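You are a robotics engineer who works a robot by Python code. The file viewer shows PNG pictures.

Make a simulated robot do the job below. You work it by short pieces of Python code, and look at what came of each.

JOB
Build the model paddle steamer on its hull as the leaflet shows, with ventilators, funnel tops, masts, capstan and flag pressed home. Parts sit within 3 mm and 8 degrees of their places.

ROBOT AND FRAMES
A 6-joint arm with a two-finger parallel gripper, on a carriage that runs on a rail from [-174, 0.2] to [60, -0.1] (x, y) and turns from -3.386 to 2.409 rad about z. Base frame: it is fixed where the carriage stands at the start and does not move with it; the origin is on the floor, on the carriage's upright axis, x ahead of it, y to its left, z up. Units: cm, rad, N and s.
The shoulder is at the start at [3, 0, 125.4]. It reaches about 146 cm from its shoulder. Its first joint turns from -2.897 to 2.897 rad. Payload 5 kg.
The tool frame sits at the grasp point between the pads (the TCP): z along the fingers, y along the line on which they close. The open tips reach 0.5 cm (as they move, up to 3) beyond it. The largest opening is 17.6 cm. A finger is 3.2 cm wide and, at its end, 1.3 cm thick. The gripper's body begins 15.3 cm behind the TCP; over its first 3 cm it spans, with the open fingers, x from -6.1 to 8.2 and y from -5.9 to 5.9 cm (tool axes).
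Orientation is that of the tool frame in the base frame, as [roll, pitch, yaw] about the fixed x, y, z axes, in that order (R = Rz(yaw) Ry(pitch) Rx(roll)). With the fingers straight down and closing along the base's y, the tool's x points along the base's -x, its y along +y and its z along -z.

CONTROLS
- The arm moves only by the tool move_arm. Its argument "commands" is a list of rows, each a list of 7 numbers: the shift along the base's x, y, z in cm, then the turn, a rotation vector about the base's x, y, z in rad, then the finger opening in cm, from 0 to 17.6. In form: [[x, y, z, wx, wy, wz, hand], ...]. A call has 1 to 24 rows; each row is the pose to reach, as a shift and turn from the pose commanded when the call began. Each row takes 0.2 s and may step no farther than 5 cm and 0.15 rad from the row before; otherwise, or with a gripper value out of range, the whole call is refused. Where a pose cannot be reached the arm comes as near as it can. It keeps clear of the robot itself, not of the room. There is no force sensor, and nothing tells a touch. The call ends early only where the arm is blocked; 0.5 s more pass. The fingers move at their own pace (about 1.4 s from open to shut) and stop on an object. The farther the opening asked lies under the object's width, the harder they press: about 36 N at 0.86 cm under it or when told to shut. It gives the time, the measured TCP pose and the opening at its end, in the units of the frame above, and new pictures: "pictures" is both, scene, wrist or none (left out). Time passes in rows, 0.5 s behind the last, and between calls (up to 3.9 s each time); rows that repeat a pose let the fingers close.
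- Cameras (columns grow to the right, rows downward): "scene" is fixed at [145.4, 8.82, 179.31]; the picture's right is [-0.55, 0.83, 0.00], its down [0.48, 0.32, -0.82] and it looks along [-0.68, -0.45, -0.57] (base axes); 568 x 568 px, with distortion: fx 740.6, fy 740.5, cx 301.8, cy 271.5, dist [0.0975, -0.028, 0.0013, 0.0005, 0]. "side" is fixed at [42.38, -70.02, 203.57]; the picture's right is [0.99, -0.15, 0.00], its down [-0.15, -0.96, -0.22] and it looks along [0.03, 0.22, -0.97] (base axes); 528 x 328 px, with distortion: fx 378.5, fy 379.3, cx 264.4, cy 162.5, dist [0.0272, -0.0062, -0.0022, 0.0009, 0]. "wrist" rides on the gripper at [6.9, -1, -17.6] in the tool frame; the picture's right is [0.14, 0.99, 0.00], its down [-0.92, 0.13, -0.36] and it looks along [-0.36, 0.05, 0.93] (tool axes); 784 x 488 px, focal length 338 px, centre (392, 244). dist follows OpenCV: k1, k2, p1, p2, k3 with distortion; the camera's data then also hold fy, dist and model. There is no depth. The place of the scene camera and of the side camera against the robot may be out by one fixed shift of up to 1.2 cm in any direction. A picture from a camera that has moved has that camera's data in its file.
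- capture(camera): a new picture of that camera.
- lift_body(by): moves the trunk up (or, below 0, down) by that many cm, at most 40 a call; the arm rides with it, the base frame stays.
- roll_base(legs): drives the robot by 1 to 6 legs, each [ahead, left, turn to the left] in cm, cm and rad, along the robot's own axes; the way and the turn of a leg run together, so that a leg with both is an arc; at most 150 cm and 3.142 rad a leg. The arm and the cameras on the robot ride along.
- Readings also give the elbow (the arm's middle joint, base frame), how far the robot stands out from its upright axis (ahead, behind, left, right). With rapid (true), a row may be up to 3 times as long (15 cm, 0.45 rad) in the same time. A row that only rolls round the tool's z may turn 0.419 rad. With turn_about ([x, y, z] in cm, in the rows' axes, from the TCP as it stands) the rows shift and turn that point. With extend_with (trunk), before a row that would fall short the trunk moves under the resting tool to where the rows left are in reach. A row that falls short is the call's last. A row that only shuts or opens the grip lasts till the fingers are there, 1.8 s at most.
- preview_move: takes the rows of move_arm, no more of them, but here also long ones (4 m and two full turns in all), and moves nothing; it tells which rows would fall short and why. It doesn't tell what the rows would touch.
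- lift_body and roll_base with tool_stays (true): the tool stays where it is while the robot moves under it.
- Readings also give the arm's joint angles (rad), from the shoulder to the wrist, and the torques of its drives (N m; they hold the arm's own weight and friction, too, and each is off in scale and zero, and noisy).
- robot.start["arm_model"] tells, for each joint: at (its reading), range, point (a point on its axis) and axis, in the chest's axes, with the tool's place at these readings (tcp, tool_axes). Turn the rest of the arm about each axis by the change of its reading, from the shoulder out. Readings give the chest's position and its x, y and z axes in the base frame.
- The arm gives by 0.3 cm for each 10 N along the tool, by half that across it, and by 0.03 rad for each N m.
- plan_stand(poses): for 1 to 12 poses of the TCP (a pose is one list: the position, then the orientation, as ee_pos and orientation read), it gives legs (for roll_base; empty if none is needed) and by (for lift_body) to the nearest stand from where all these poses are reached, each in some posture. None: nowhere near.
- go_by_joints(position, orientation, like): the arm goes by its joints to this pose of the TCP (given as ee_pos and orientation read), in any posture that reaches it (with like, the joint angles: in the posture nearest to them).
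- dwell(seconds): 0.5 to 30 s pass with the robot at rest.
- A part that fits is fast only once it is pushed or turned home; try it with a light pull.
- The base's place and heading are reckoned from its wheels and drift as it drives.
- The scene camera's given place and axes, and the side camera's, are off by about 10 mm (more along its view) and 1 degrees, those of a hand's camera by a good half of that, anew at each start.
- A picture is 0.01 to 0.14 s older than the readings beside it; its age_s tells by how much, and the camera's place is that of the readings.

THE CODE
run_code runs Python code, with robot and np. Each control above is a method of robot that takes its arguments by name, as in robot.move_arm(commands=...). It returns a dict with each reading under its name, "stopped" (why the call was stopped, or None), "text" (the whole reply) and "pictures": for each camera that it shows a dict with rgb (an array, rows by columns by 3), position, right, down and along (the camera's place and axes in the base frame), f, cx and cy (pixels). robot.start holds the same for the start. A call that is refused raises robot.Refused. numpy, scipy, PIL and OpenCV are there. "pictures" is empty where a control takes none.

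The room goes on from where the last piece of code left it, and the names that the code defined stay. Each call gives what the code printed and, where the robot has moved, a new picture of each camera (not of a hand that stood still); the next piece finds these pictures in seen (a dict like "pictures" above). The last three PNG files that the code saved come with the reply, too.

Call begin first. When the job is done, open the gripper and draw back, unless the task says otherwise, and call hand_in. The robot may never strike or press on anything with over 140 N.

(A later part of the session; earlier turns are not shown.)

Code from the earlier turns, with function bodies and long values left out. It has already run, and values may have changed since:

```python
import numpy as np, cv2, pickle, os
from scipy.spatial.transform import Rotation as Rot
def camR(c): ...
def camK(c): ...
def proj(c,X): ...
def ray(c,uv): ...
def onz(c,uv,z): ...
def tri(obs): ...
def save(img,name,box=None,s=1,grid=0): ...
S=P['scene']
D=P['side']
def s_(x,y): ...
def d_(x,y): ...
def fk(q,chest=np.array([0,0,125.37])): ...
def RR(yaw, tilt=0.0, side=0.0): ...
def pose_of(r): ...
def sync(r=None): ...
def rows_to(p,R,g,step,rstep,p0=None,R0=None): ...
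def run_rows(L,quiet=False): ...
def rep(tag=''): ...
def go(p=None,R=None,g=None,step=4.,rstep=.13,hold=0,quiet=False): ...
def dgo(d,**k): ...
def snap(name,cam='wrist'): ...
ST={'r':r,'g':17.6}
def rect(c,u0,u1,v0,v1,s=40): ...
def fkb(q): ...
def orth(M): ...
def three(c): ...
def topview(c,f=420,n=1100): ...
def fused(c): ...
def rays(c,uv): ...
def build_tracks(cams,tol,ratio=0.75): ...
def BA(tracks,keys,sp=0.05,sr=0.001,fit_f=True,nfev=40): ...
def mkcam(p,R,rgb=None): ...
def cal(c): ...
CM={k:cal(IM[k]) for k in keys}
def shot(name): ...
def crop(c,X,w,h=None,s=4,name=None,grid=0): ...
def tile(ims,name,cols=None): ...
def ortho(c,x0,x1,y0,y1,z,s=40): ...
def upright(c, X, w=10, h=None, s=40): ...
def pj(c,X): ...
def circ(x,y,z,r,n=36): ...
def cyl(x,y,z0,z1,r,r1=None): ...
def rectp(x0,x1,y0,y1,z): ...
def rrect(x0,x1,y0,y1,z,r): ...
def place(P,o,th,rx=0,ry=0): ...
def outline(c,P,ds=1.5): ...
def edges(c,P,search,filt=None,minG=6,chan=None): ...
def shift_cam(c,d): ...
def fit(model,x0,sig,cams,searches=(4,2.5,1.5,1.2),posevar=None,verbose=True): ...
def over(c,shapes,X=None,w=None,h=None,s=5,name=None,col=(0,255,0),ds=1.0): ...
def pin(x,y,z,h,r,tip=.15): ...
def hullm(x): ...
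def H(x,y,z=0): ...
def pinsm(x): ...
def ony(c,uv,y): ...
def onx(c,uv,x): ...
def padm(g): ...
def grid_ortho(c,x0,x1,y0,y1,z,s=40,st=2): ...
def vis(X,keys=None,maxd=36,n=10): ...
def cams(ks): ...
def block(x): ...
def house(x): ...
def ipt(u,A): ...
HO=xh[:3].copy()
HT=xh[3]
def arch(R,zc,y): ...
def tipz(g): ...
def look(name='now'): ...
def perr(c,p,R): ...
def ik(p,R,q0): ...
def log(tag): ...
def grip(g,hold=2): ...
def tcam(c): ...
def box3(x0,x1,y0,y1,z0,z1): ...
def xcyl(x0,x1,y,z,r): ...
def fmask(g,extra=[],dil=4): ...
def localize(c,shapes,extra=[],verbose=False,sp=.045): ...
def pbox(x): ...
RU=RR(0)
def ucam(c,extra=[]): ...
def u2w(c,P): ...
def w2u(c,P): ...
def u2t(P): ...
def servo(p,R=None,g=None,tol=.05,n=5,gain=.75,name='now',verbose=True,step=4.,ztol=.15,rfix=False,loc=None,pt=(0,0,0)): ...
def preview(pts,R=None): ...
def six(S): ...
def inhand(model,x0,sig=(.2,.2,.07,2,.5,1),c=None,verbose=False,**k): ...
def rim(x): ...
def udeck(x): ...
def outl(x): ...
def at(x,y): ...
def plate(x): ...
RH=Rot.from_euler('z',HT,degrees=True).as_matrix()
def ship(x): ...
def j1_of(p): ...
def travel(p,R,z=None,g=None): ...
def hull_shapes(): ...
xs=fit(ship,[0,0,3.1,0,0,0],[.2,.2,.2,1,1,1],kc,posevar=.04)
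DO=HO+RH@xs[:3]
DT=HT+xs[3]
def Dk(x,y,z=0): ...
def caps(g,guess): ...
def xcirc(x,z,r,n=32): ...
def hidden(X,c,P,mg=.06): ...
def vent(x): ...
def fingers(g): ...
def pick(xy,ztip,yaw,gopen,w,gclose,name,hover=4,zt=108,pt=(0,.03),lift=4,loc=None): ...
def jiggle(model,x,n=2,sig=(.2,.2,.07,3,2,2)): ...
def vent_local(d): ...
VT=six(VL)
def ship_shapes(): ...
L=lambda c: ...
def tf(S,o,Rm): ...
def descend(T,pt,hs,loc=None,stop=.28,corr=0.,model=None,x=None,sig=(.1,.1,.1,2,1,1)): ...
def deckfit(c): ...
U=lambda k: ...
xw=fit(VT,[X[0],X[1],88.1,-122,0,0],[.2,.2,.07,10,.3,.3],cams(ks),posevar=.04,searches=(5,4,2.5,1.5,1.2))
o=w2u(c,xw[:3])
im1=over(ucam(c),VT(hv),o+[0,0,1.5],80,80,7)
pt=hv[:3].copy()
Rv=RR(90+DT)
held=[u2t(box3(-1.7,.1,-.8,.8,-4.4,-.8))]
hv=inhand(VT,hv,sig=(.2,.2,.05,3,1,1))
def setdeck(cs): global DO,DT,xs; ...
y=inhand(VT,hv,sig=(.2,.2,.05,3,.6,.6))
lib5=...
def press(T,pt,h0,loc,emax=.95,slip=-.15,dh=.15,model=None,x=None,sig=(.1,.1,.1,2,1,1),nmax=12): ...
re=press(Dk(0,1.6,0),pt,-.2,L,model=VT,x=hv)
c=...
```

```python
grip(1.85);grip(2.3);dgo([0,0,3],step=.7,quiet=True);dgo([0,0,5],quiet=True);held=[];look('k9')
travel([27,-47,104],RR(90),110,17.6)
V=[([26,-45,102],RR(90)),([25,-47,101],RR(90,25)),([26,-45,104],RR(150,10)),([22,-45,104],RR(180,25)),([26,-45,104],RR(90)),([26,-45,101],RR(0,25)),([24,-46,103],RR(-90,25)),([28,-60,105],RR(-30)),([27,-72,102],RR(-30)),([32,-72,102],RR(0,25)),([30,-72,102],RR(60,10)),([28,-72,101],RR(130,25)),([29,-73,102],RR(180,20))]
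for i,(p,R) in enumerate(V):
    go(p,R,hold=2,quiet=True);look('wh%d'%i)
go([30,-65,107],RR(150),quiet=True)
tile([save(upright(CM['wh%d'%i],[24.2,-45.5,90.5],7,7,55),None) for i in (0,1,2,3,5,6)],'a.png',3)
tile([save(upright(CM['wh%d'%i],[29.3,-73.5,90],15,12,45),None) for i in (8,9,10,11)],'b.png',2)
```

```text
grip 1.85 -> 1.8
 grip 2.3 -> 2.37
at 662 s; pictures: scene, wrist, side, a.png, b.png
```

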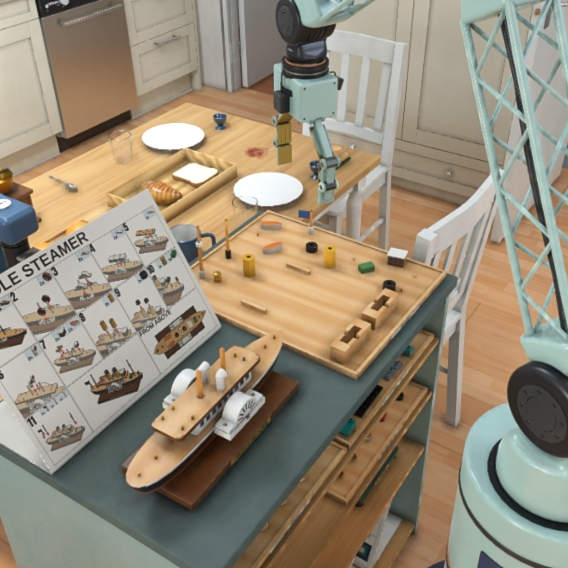

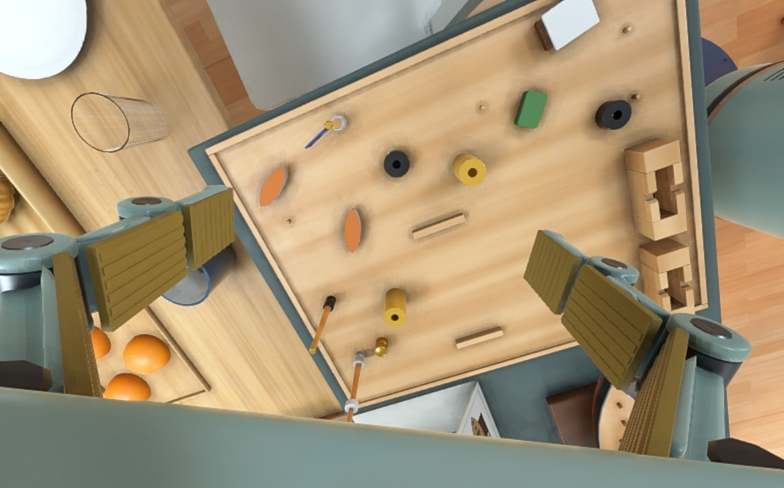

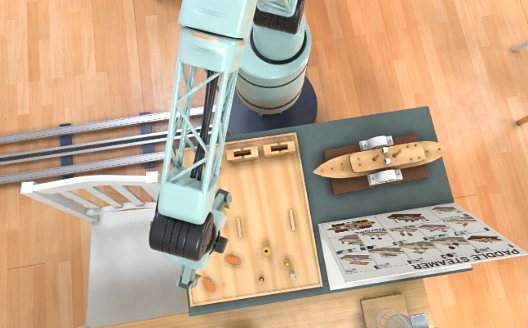

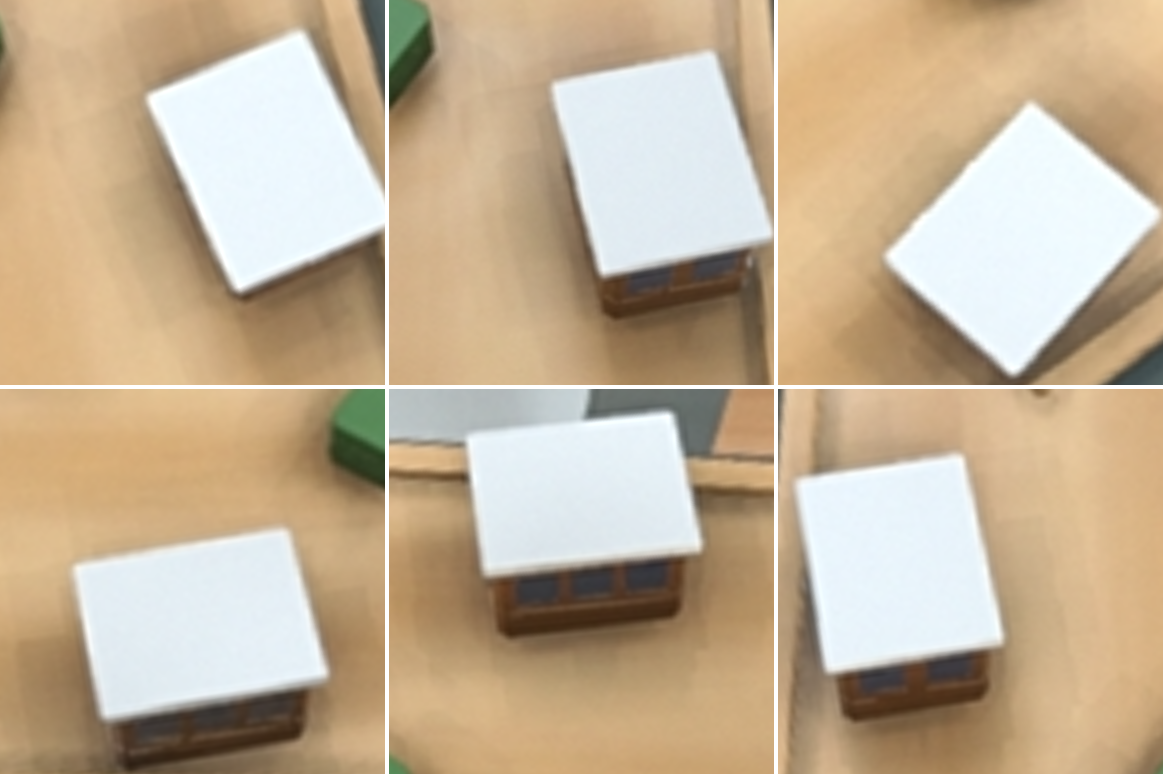

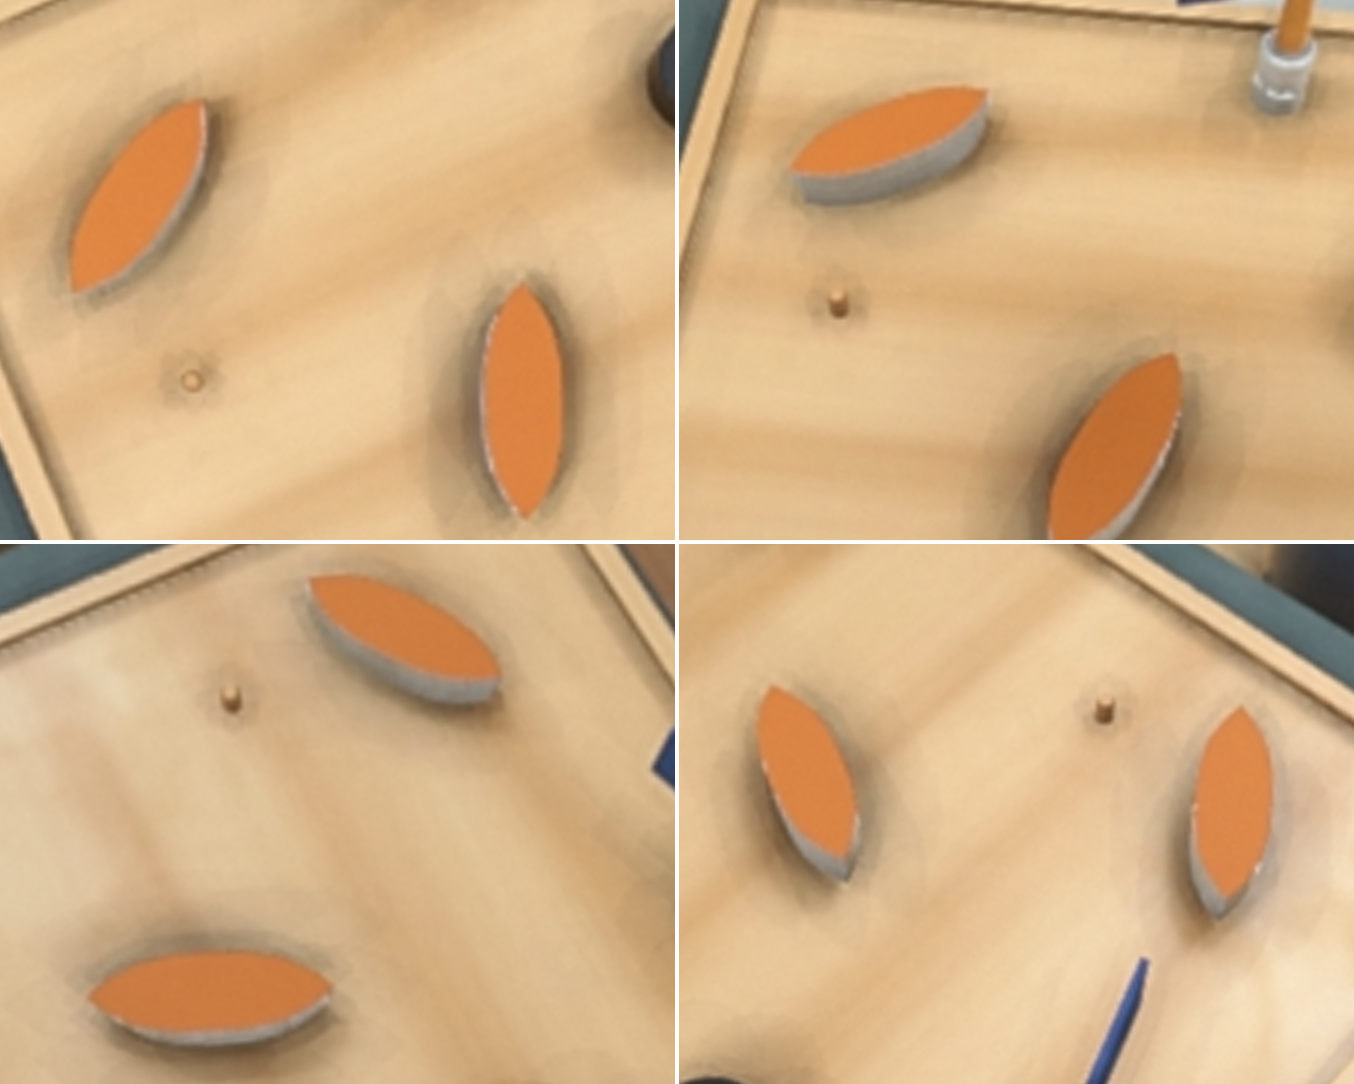

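```python
TK=[k for k in CM if k[0] in 'tu' and k[1].isdigit()]+['wh%d'%i for i in range(13)]+['vb%d'%i for i in range(6)]
TK2=['wh%d'%i for i in range(13)]+['vb%d'%i for i in range(6)]
Rz=lambda t:Rot.from_euler('z',t,degrees=True).as_matrix()
FL=88.92
def wh_local(d):
    a,b,h,a2,b2=d;roof=box3(-a,a,-b,b,h-.2,h)
    return [(roof,{}),(np.r_[rrect(-a2,a2,-b2,b2,0,.2),rrect(-a2,a2,-b2,b2,h-.2,.2)],{'filt':lambda X,c:~hidden(X,c,roof,.1)})]
def mk(localf,nfix=None): return lambda x:tf(localf(x[4:]),np.array(x[:3]),Rz(x[3]))
def topguess(k,uv,X0,w,h,s,z): return onz(upright(CM[k],X0,w,h,s),uv,z)
X,e=tri([(upright(CM['wh0'],[24.2,-45.5,90.5],7,7,55),(270,162)),(upright(CM['wh5'],[24.2,-45.5,90.5],7,7,55),(585-389,490-389))]);print(X,e)
ims=[]
xwh=fit(mk(wh_local),[X[0],X[1],FL,11,1.5,1.9,X[2]-FL,1.35,1.75],[.3,.3,.03,5,.2,.2,.3,.2,.2],cams(vis(X,TK2)),posevar=.04,searches=(6,4,2.5,1.5,1.2));ims+=[over(c,mk(wh_local)(xwh),X,110,110,2.5) for c in fit.cams[:5]]
def lens(Lh,W,z,p=2.4):
    t=np.linspace(-1,1,25);return np.r_[np.c_[Lh*t,W*(1-np.abs(t)**p),np.full(25,z)],np.c_[Lh*t[1:-1],-W*(1-np.abs(t[1:-1])**p),np.full(23,z)]]
def lb_local(d):
    Lh,W,h,p,L2,W2=d
    return [(lens(Lh,W,h,p),{}),(np.r_[lens(Lh,W,h,p),lens(L2,W2,0,p)],{'filt':lambda X,c:X[:,2]<h*.5,'minG':4})]
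LB=[]
for o,th in (([33.4,-71.0,FL],-26),([25.7,-76.7,FL],-56)):
    x=fit(mk(lb_local),o+[th,2.5,.85,1.45,2.4,2.4,.8],[.3,.3,.03,5,.2,.2,.3,.5,.2,.2],cams(vis(o,TK2)),posevar=.04,searches=(6,4,2.5,1.5,1.2));LB.append(x);ims+=[over(c,mk(lb_local)(x),o,110,110,2.5) for c in fit.cams[:5]]
def ha_local(d):
    a,b,h,r=d;P=np.r_[rrect(-a,a,-b,b,h,r),rrect(-a,a,-b,b,0,r)]
    return [P]
o=onz(CM['t7'],pj(CM['t7'],np.array([29.45,-49.5,91.5]))[0],90.2);o[2]=FL
xha=fit(mk(ha_local),[*o,56,1.0,1.6,1.3,.2],[.3,.3,.03,5,.2,.2,.3,.1],cams(vis(o,TK2)),posevar=.04,searches=(7,5,4,2.5,1.5,1.2));ims+=[over(c,mk(ha_local)(xha),o,110,110,2.5) for c in fit.cams[:5]]
tile(ims,'a.png',5)
```

```text
[ 22.788 -45.517  91.389] [0.005, 0.005]
fit [ 22.806 -45.571  88.894  11.194   1.542   1.945   2.666   1.365   1.76 ] 
 sd [0.015 0.015 0.024 0.082 0.002 0.003 0.014 0.007 0.006] n 1444 med 0.09
fit [ 33.551 -71.05   88.908 -24.517   2.612   0.886   1.343   2.939   2.363   0.759] 
 sd [0.022 0.02  0.028 0.158 0.016 0.007 0.047 0.091 0.03  0.013] n 623 med 0.22
fit [ 25.88  -76.838  88.916 -56.813   2.591   0.838   1.427   2.843   2.395   0.777] 
 sd [0.023 0.025 0.027 0.154 0.016 0.007 0.033 0.094 0.03  0.014] n 565 med 0.12
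fit [ 28.79  -49.815  88.906  56.574   1.004   1.598   1.248   0.332] 
 sd [0.016 0.017 0.024 0.178 0.004 0.005 0.018 0.016] n 836 med 0.08
at 662 s; pictures: a.png
```

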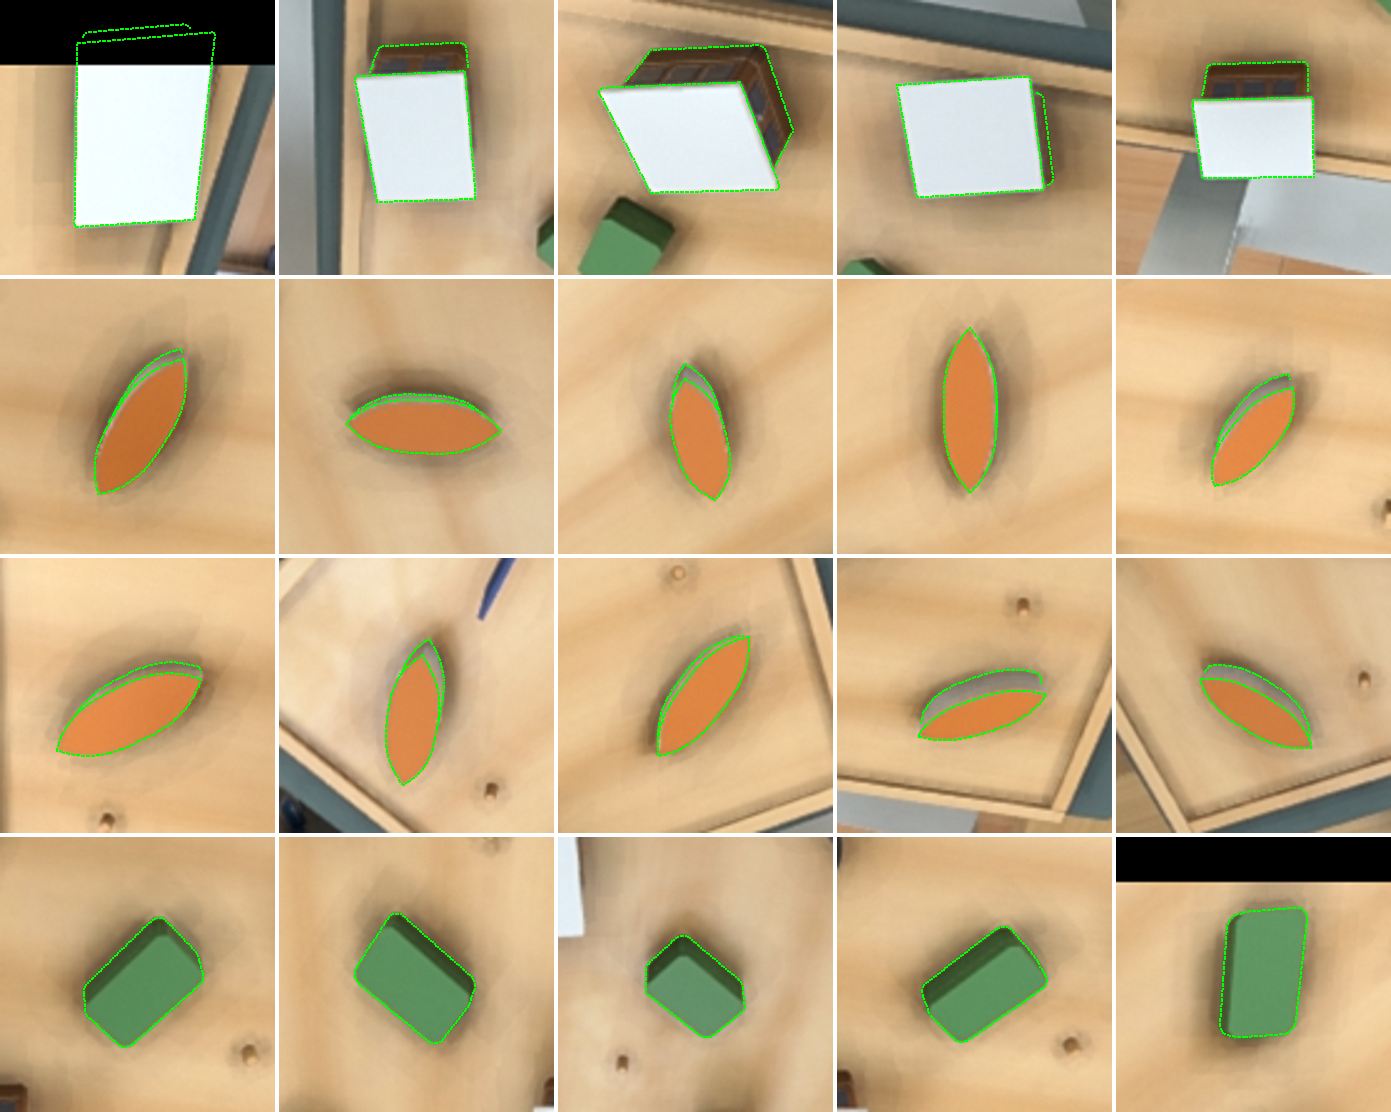

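```python
WH=six(wh_local(xwh[4:]))
c=pick(xwh[:2],FL+1.1,xwh[3],4.9,3.89,3.55,'whs',zt=106)
o=w2u(c,xwh[:3]);print(o);hw_=inhand(WH,[*o,0,0,0],sig=(.2,.2,.05,3,2,2))
im1=over(ucam(c),WH(hw_),o+[0,0,1.5],130,130,5)
hw_=jiggle(WH,hw_,n=3,sig=(.2,.2,.05,3,2,2))
tile([im1,over(ucam(CM['now']),WH(hw_),o+[0,0,1.5],130,130,5)],'a.png')
```

```text
servo 2 z 96.81 e [-0.01  0.05 -0.02] er [ 1.9  0.2 -0.4] off [-0.04  0.09  0.13] gap 4.82
 servo 1 z 93.81 e [-0.   -0.04 -0.1 ] er [ 2.6 -0.4 -0.8] off [0.02 0.05 0.01] gap 4.82
 servo 1 z 92.81 e [-0.04  0.02 -0.06] er [ 2.   0.1 -0.4] off [0.02 0.08 0.13] gap 4.82
 grip 4.24 -> 4.24
 grip 3.55 -> 3.85
[ 0.03  -0.013 -3.863]
  inhand [-0.076 -0.077 -3.902 -0.272 -0.466  3.787] gap 3.85
  inhand [-0.092 -0.041 -3.947 -0.242 -0.764  3.932] gap 3.85
  inhand [-0.098  0.309 -3.967  0.082 -2.861  3.963] gap 3.85
  inhand [-0.101  0.299 -3.982  0.17  -3.11   3.949] gap 3.85
at 682 s; pictures: scene, wrist, side, a.png
```

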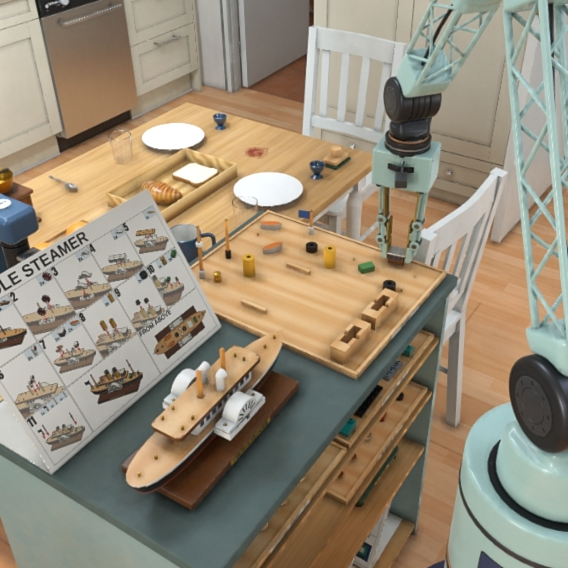

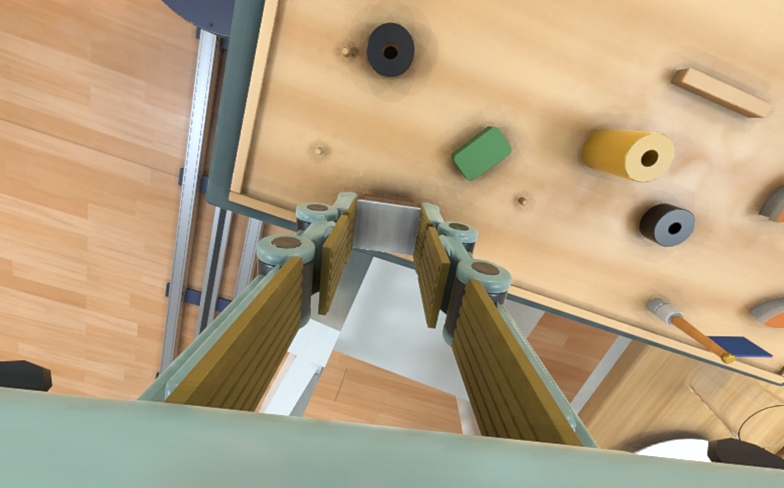

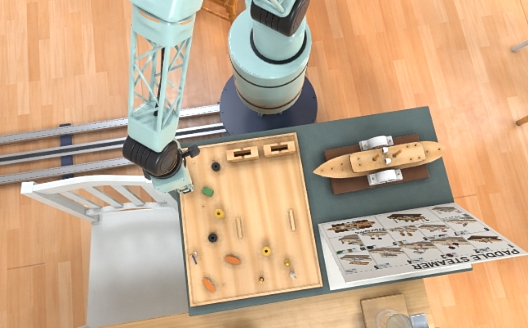

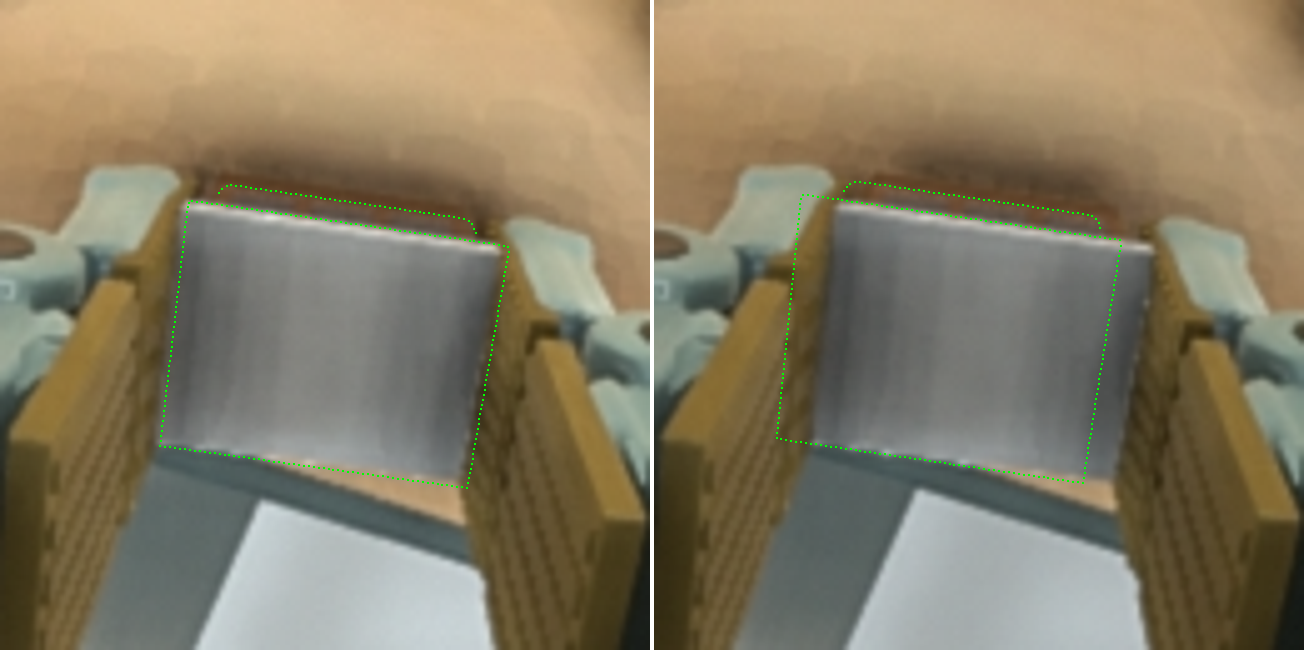

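```python
def wh_local2(d):
    a,b,h,a2,b2=d;roof=box3(-a,a,-b,b,h-.2,h)
    return [(roof,{'chan':None}),(np.r_[rrect(-a2,a2,-b2,b2,0,.2),rrect(-a2,a2,-b2,b2,h-.2,.2)],{'filt':lambda X,c:~hidden(X,c,roof,.1)})]
ya=inhand(WH,[*o,0,0,0],sig=(.2,.2,.04,2,.2,.2),c=CM['whsa'])
yb=inhand(WH,[ya[0],.03,ya[2],0,0,0],sig=(.1,.005,.02,1,.2,.2),c=CM['whsb'],searches=(1.5,1.2))
yc=inhand(WH,[ya[0],.03,ya[2],0,0,0],sig=(.1,.005,.02,1,.2,.2),searches=(1.5,1.2))
tile([over(ucam(CM[k]),WH(y),o+[0,0,1.5],100,100,5) for k,y in (('whsa',ya),('whsb',[ya[0],.03,ya[2],0,0,0]),('now',[ya[0],.03,ya[2],0,0,0]))],'a.png')
```

```text
inhand [ 0.099 -0.018 -3.877  0.167  0.017 -0.013] gap 4.82
  inhand [ 0.115  0.03  -3.873 -0.113  0.012  0.02 ] gap 3.85
  inhand [ 0.114  0.03  -3.875  0.019  0.014  0.04 ] gap 3.85
at 682 s; pictures: a.png
```

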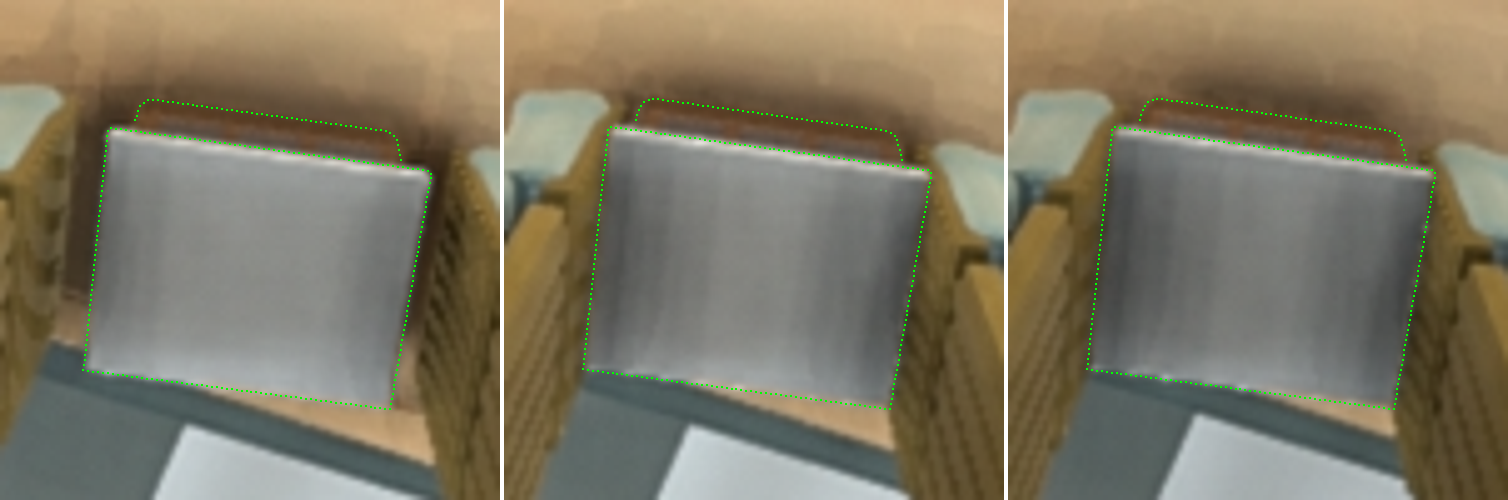

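```python
lib5+=r'''
def wmask(c,extra=[]):
    m=fmask(c['gap'],extra);o=np.zeros_like(m)
    for P in OCC:
        if ((P-c['position'])@c['along']).min()>2: cv2.fillConvexPoly(o,cv2.convexHull(np.clip(np.round(pj(c,P)),-3000,3000).astype(np.int32)),255)
    m[cv2.dilate(o,np.ones((5,5),np.uint8))>0]=0;return m
def localize(c,shapes,extra=[],verbose=False,sp=.045):
    c['mask']=wmask(c,extra)
    fit(lambda x:shapes,[0],[1],[c],searches=(2.5,1.5,1.2),posevar=sp,verbose=verbose)
    v=fit.cams[0];v['dloc']=v['p']-c['p']
    if verbose: print('  loc shift',v['dloc'],fit.d[0][3:])
    return v
def put(T,R,pt,h_pin=.7,zt=110,mid=(3.5,),deckfit=False,tol=.04):
    T=np.array(T,float)
    travel(T+[0,0,mid[0]+2]-R@RU.T@pt,R,zt)
    if deckfit:
        go(hold=2,quiet=True);c=look();c['mask']=wmask(c,held);setdeck([c,dict(CM[deckfit],mask=wmask(CM[deckfit]))])
    return
def align(T,R,pt,hs,tol=.04):
    T=np.array(T,float)
    for i,h in enumerate(hs):
        last=i==len(hs)-1
        c=servo(T+[0,0,h],R,rfix=i==0,loc=L,pt=pt,step=.5 if last else 1,tol=tol if last else .07,n=8 if last else 4)
    return c
'''
exec(lib5)
OCC=[place(box3(-.95,.65,-.8,.8,0,3.5),Dk(0,s*1.6),DT) for s in (1,-1)]
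dgo([0,0,4],step=.6,quiet=True);look();assert CM['now']['gap']>3.8
go([28,-48,103],step=2,quiet=True)
pt=np.array([.105,.03,-3.875]);hw_=np.r_[pt,0,0,0];sg_=(.1,.005,.02,1,.2,.2);R=RR(DT)
held=[u2t(box3(-1.6,1.8,-2,2,-3.9,-1.2))]
put(Dk(-7.4,0),R,pt,deckfit='k9');R=RR(DT)
c=align(Dk(-7.4,0),R,pt,(3.5,1.05));y=inhand(WH,hw_,sig=sg_,searches=(1.5,1.2))
over(c,ship_shapes()+tf(WH(hw_),c['p'],c['R']@RU.T),Dk(-7.4,0,2),260,260,3,'a.png')
if np.abs(c['e'][:2]).max()<.06 and np.abs(y[:2]-pt[:2]).max()<.05:
    cs_=descend(Dk(-7.4,0),pt,[.75,.55,.4,.25,.1,-.05,-.2],L,corr=.4,model=WH,x=hw_,stop=.25,sig=sg_)
```

```text
deck [ 0.017 -0.064  3.159 -0.152 -0.087  0.068]
 servo 2 z 101.21 e [-0.05 -0.01 -0.1 ] er [ 1.7  3.  -4.4] off [0.15 0.11 0.  ] gap 3.85
 servo 6 z 98.76 e [ 0.02  0.03 -0.06] er [ 1.5  3.3 -4.3] off [0.2 0.  0. ] gap 3.85
  inhand [ 0.115  0.03  -3.875 -0.08  -0.002  0.007] gap 3.85
  h 0.75 real 0.77 e [ 0.07 -0.06  0.02] er [ 2.2  3.2 -4.4] g 3.85 tq [-31. -17.] hand [ 0.11  0.03 -3.87 -0.06 -0.    0.01]
  h 0.55 real 0.56 e [ 0.07 -0.06  0.01] er [ 1.7  3.2 -4.6] g 3.85 tq [-31. -18.] hand [ 0.11  0.03 -3.87 -0.11 -0.    0.02]
  h 0.40 real 0.44 e [-0.06 -0.09  0.04] er [ 2.3  2.  -4.9] g 3.85 tq [-30. -18.] hand [ 0.11  0.03 -3.87 -0.07  0.    0.03]
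  h 0.25 real 0.25 e [-0.04  0.04  0.  ] er [ 0.6  2.5 -5.4] g 3.85 tq [-31. -17.] hand [ 0.11  0.03 -3.87 -0.12  0.    0.02]
  h 0.10 real 0.20 e [0.04 0.08 0.1 ] er [ 1.1  2.  -6.2] g 3.85 tq [-30. -16.] hand [ 0.11  0.03 -3.87 -0.19  0.01  0.  ]
  h -0.05 real 0.13 e [0.08 0.03 0.18] er [ 1.4  2.1 -4.8] g 3.85 tq [-28. -17.] hand [ 0.11  0.03 -3.87 -0.21  0.01  0.01]
  h -0.20 real 0.10 e [0.05 0.02 0.3 ] er [ 2.   0.8 -5. ] g 3.85 tq [-27. -15.] hand [ 0.11  0.03 -3.87 -0.12  0.01  0.01]
  contact
at 702 s; pictures: scene, wrist, side, a.png
```

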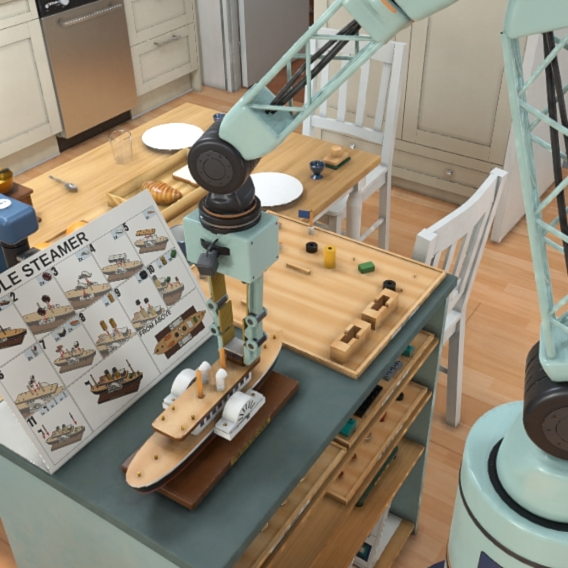

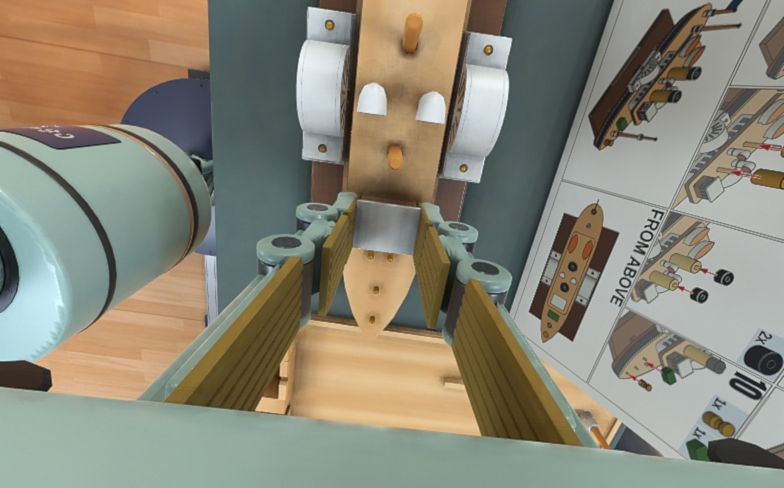

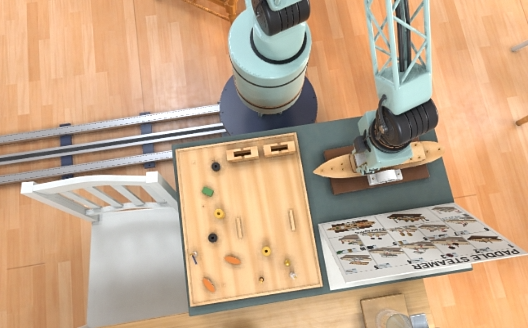

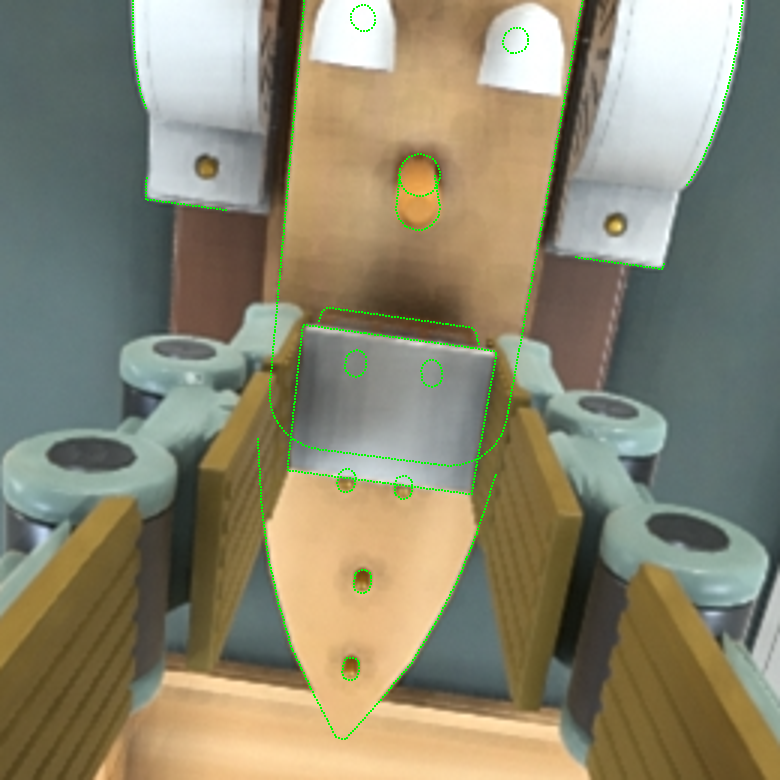

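```python
dgo([0,0,.2],quiet=True);grip(4.2);grip(4.8);dgo([0,0,3],step=.7,quiet=True);dgo([0,0,5],quiet=True);held=[];look('k10')
OCC.append(place(box3(-1.6,1.6,-2,2,0,2.7),Dk(-7.4,0),DT))
def lb_local(d):
    Lh,W,h,p,L2,W2=d
    return [(lens(Lh,W,h,p),{'chan':None}),(np.r_[lens(Lh,W,h,p),lens(L2,W2,0,p)],{'filt':lambda X,c:X[:,2]<h*.5,'minG':4})]
LBM=six(lb_local([2.595,.85,1.4,2.87,2.385,.775]))
def getboat(x,name):
    c=pick(x[:2],FL+.3,x[3],2.7,1.7,1.35,name,zt=108)
    o=w2u(c,x[:3]);print(o)
    ya=inhand(LBM,[*o,0,0,0],sig=(.2,.2,.04,2,.2,.2),c=CM[name+'a'])
    yb=inhand(LBM,[ya[0],.03,ya[2],0,0,0],sig=(.1,.03,.03,2,1,1),c=c,searches=(2,1.5,1.2))
    yc=jiggle(LBM,yb,n=2,sig=(.1,.03,.03,2,1,1))
    tile([over(ucam(CM[k]),LBM(y),o+[0,0,1],90,120,5) for k,y in ((name+'a',ya),(name+'b',yb),('now',yc))],'a.png')
    return yc
hl=getboat(LB[0],'lb1')
```

```text
grip 4.2 -> 4.14
 grip 4.8 -> 4.75
 servo 1 z 95.92 e [-0.05  0.06 -0.1 ] er [ 3.7 -5.4  2. ] off [0.11 0.08 0.16] gap 2.7
 servo 2 z 92.92 e [-0.05 -0.07  0.06] er [ 4.1 -4.9  2. ] off [ 0.22 -0.    0.16] gap 2.7
 servo 0 z 91.92 e [ 0.02 -0.03  0.05] er [ 4.4 -5.6  2.4] off [ 0.22 -0.    0.16] gap 2.7
 grip 2.05 -> 2.07
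 grip 1.35 -> 1.66
[-0.048 -0.021 -3.014]
  inhand [ 0.122 -0.007 -2.998 -0.17  -0.069  0.103] gap 2.7
  inhand [ 0.073  0.026 -2.975 -0.093 -0.284  2.124] gap 1.66
  inhand [ 0.052  0.029 -2.959 -0.165 -0.392  3.339] gap 1.66
  inhand [ 0.041  0.028 -2.949 -0.223 -0.413  4.01 ] gap 1.66
at 723 s; pictures: scene, wrist, side, a.png
```

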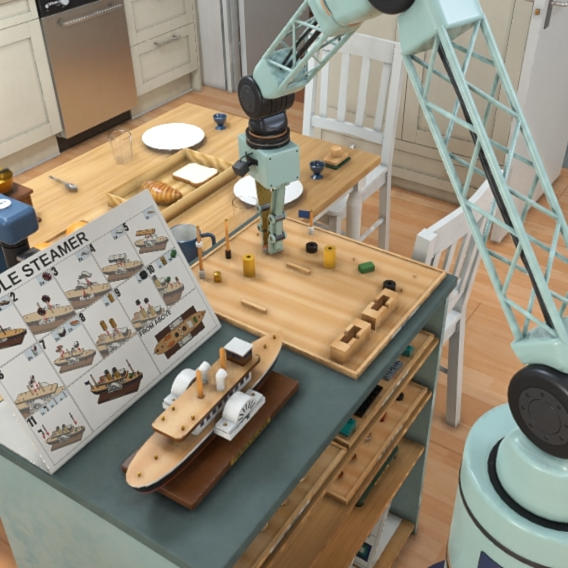

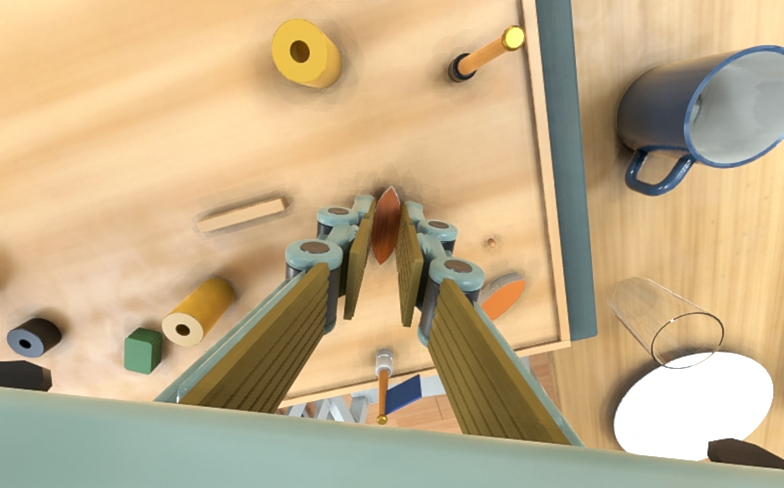

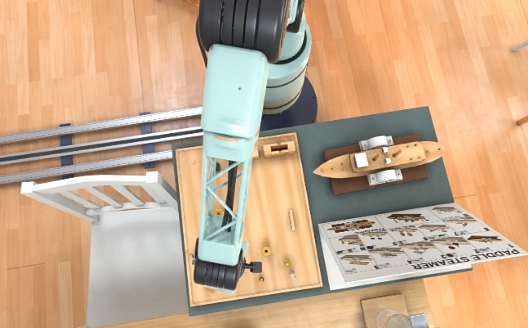

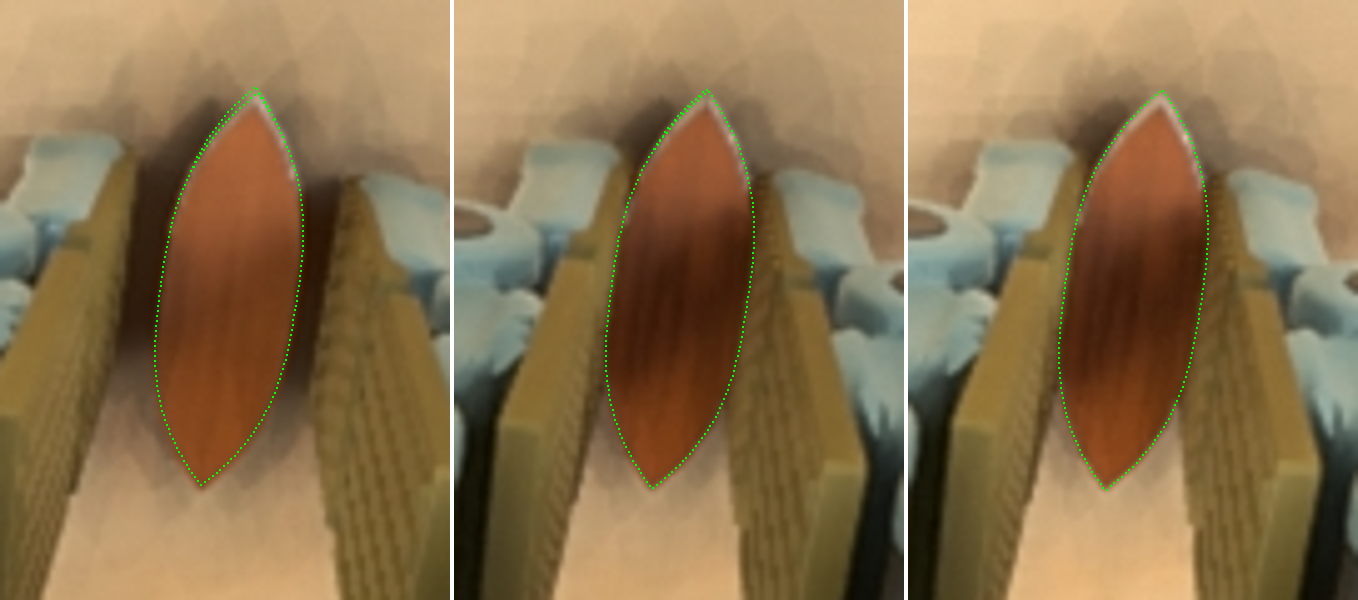

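```python
def lb_local(d):
    Lh,W,h,p=d[:4]
    return [(lens(Lh,W,h,p),{'chan':[-.3,.5,1]})]
LB2=[]
for x in LB:
    y=fit(mk(lb_local),[*x[:4],2.52,.83,1.4,2.8],[.3,.3,.005,5,.2,.2,.3,.5],cams(vis(x[:3],TK2)+vis(x[:3],['t2','t3','t4','t5','t10','u5','u8'])),posevar=.04,searches=(3,2.5,1.5,1.2));LB2.append(y)
d=(LB2[0][4:]+LB2[1][4:])/2;LBM=six(lb_local(d))
o=w2u(CM['lb1b'],LB2[0][:3]);print(o)
ya=inhand(LBM,[*o,0,0,0],sig=(.2,.2,.04,2,.2,.2),c=CM['lb1a'])
yb=inhand(LBM,[*o,0,0,0],sig=(.2,.2,.04,2,.2,.2),c=CM['lb1b'])
yc=inhand(LBM,[*o,0,0,0],sig=(.2,.2,.04,2,.2,.2))
tile([over(ucam(CM[k]),LBM(y),o+[0,0,1],90,120,5) for k,y in (('lb1a',ya),('lb1b',yb),('now',yc))],'a.png')
```

```text
fit [ 33.544 -71.066  88.908 -24.811   2.593   0.857   1.394   2.817] 
 sd [0.02  0.019 0.005 0.13  0.013 0.005 0.041 0.077] n 635 med 0.19
fit [ 25.871 -76.877  88.916 -56.843   2.584   0.841   1.407   2.84 ] 
 sd [0.021 0.024 0.005 0.147 0.014 0.005 0.046 0.087] n 478 med 0.15
[-0.048 -0.039 -3.014]
  inhand [-0.025 -0.005 -3.036 -0.192  0.001 -0.053] gap 2.7
  inhand [-0.018  0.033 -3.05  -0.123  0.    -0.081] gap 1.66
  inhand [-0.021  0.033 -3.054 -0.187  0.001 -0.09 ] gap 1.66
at 723 s; pictures: a.png
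```

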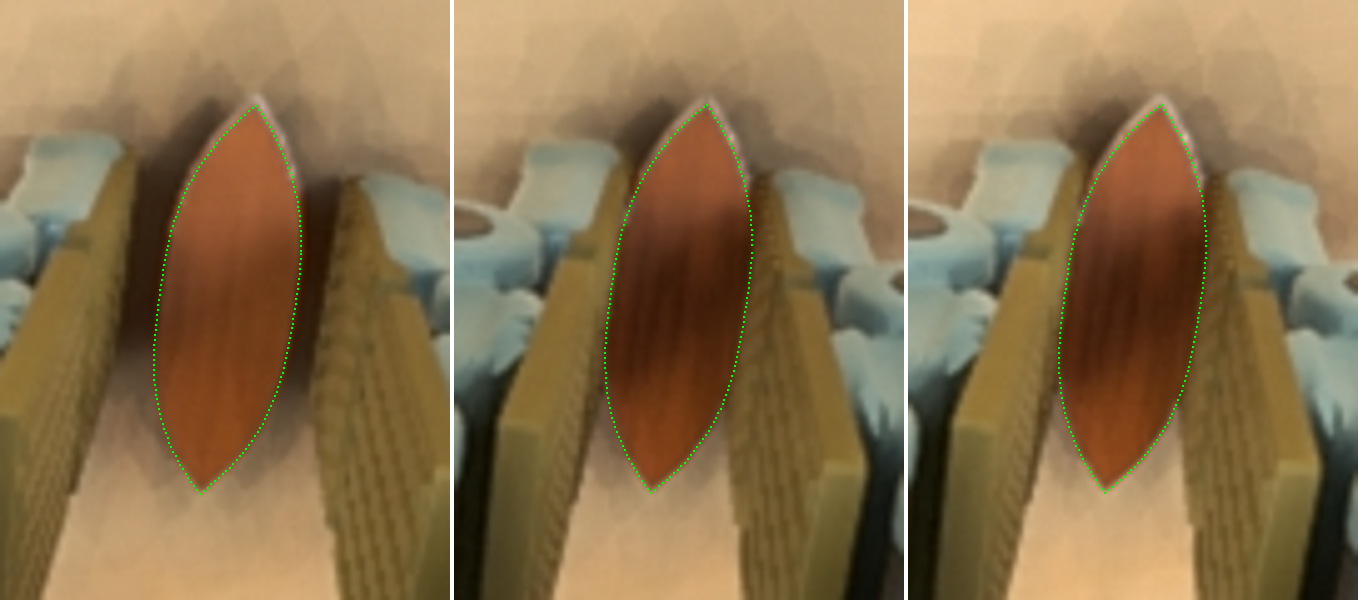

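```python
def putboat(y0,yy,ref):
    global held
    dgo([0,0,4],step=.6,quiet=True);look();assert CM['now']['gap']>1.55
    pt=np.array(y0[:3]);sg_=(.2,.2,.02,2,.2,.2);R=RR(DT-y0[3])
    held=[u2t(box3(-2.7,2.7,-.9,.9,pt[2],pt[2]+1.45))]
    put(Dk(8.5,yy),R,pt,deckfit=ref);R=RR(DT-y0[3])
    c=align(Dk(8.5,yy),R,pt,(3.5,1.05));y=inhand(LBM,y0,sig=sg_)
    over(c,ship_shapes()+tf(LBM(y),c['p'],c['R']@RU.T),Dk(8.5,yy,1),200,200,3,'a.png')
    if np.abs(c['e'][:2]).max()<.06 and np.abs(y[:2]-pt[:2]).max()<.06:
        return descend(Dk(8.5,yy),pt,[.75,.55,.4,.25,.1,-.02,-.12],L,corr=.4,model=LBM,x=y0,stop=.18,sig=sg_)
cs_=putboat(np.array([-.025,.033,-3.03,-.15,0,0]),-1.9,'k10')
```

```text
deck [-0.022 -0.011  3.162  0.098 -0.086  0.067]
 servo 1 z 101.21 e [-0.03  0.01 -0.02] er [ 1.3 -2.5  3.5] off [0.1  0.09 0.12] gap 1.66
 servo 7 z 98.76 e [ 0.05 -0.   -0.05] er [ 1.7 -3.3  3.5] off [0.21 0.04 0.12] gap 1.66
  inhand [-0.031  0.031 -3.04  -0.163  0.002 -0.085] gap 1.66
  h 0.75 real 0.81 e [0.04 0.   0.06] er [ 1.9 -2.9  3.6] g 1.66 tq [-39. -19.] hand [-0.03  0.03 -3.04 -0.16  0.   -0.08]
  h 0.55 real 0.52 e [-0.05 -0.03 -0.03] er [ 1.3 -3.6  3. ] g 1.66 tq [-38. -16.] hand [-0.03  0.03 -3.04 -0.2   0.   -0.08]
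  h 0.40 real 0.40 e [-0.02 -0.02  0.  ] er [ 1.5 -2.7  3. ] g 1.66 tq [-38. -17.] hand [-0.03  0.03 -3.04 -0.17  0.   -0.08]
  h 0.25 real 0.17 e [-0.02 -0.03 -0.08] er [ 2.  -3.4  3.1] g 1.66 tq [-38. -16.] hand [-0.03  0.03 -3.04 -0.16  0.   -0.07]
  h 0.10 real 0.12 e [-0.02 -0.02  0.02] er [ 1.4 -2.7  2.9] g 1.66 tq [-38. -17.] hand [-0.03  0.03 -3.04 -0.18  0.   -0.06]
  h -0.02 real 0.13 e [0.04 0.02 0.15] er [-0.6 -2.4  2.6] g 1.66 tq [-37. -16.] hand [-0.03  0.03 -3.04 -0.19  0.   -0.05]
  contact
at 743 s; pictures: scene, wrist, side, a.png
```

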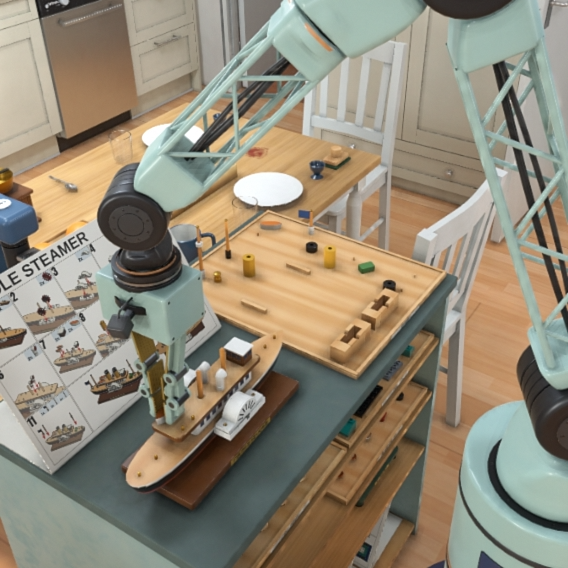

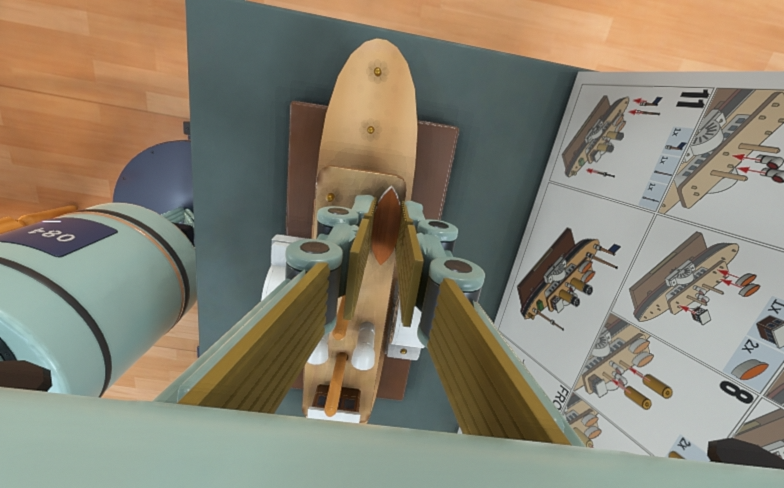

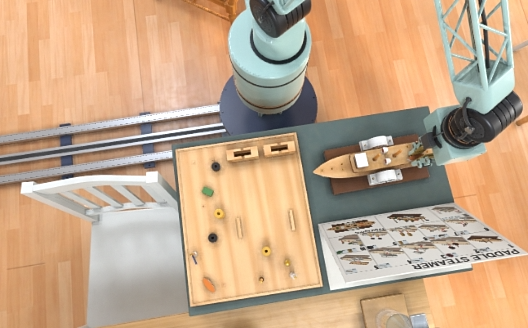

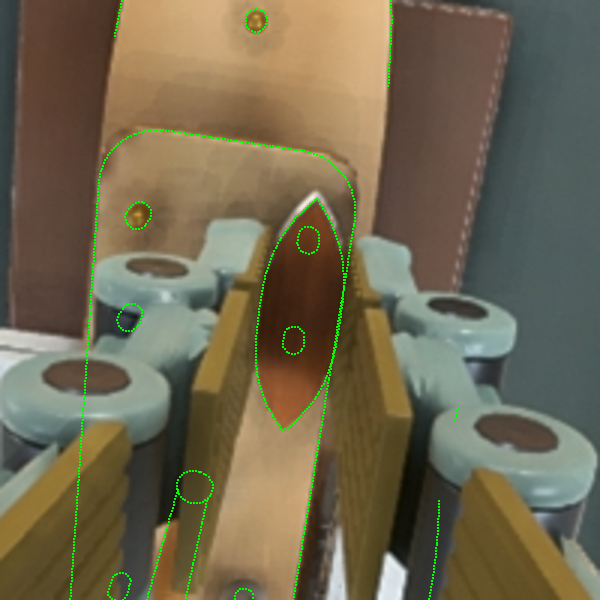

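```python
dgo([0,0,.08],quiet=True);grip(2.0);grip(2.35);dgo([0,0,2.5],step=.6,quiet=True);dgo([0,0,6],quiet=True);held=[];look('k11')
OCC.append(place(box3(-2.6,2.6,-.9,.9,0,1.45),Dk(8.5,-1.9),DT))
def getboat(x,name):
    c=pick(x[:2],FL+.3,x[3],2.7,1.7,1.35,name,zt=110)
    o=w2u(c,x[:3]);print(o);sg=(.2,.2,.04,2,.2,.2)
    ya=inhand(LBM,[*o,0,0,0],sig=sg,c=CM[name+'a'])
    yb=inhand(LBM,[*o,0,0,0],sig=sg,c=c)
    yc=jiggle(LBM,np.r_[o,0,0,0],n=1,sig=sg)
    tile([over(ucam(CM[k]),LBM(y),o+[0,0,1],90,120,4) for k,y in ((name+'a',ya),(name+'b',yb),('now',yc))],'a.png')
    return yc
hl=getboat(LB2[1],'lb2')
```

```text
grip 2.0 -> 2.02
 grip 2.35 -> 2.33
 servo 2 z 95.92 e [-0.03  0.01 -0.04] er [1.3 2.1 2. ] off [0.   0.09 0.12] gap 2.72
 servo 0 z 92.92 e [0.02 0.05 0.02] er [0.4 2.9 1.4] off [0.   0.09 0.12] gap 2.72
 servo 4 z 91.92 e [0.12 0.01 0.05] er [-0.   3.   1.4] off [0.01 0.   0.23] gap 2.72
 grip 2.05 -> 1.98
 grip 1.35 -> 1.67
[-0.053 -0.064 -3.055]
  inhand [-0.063 -0.001 -3.055  0.026 -0.002  0.   ] gap 2.72
  inhand [-0.051  0.028 -3.065 -0.011  0.    -0.019] gap 1.67
  inhand [ 0.097 -0.028 -3.059  1.853 -0.001 -0.005] gap 1.73
at 765 s; pictures: scene, wrist, side, a.png
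```

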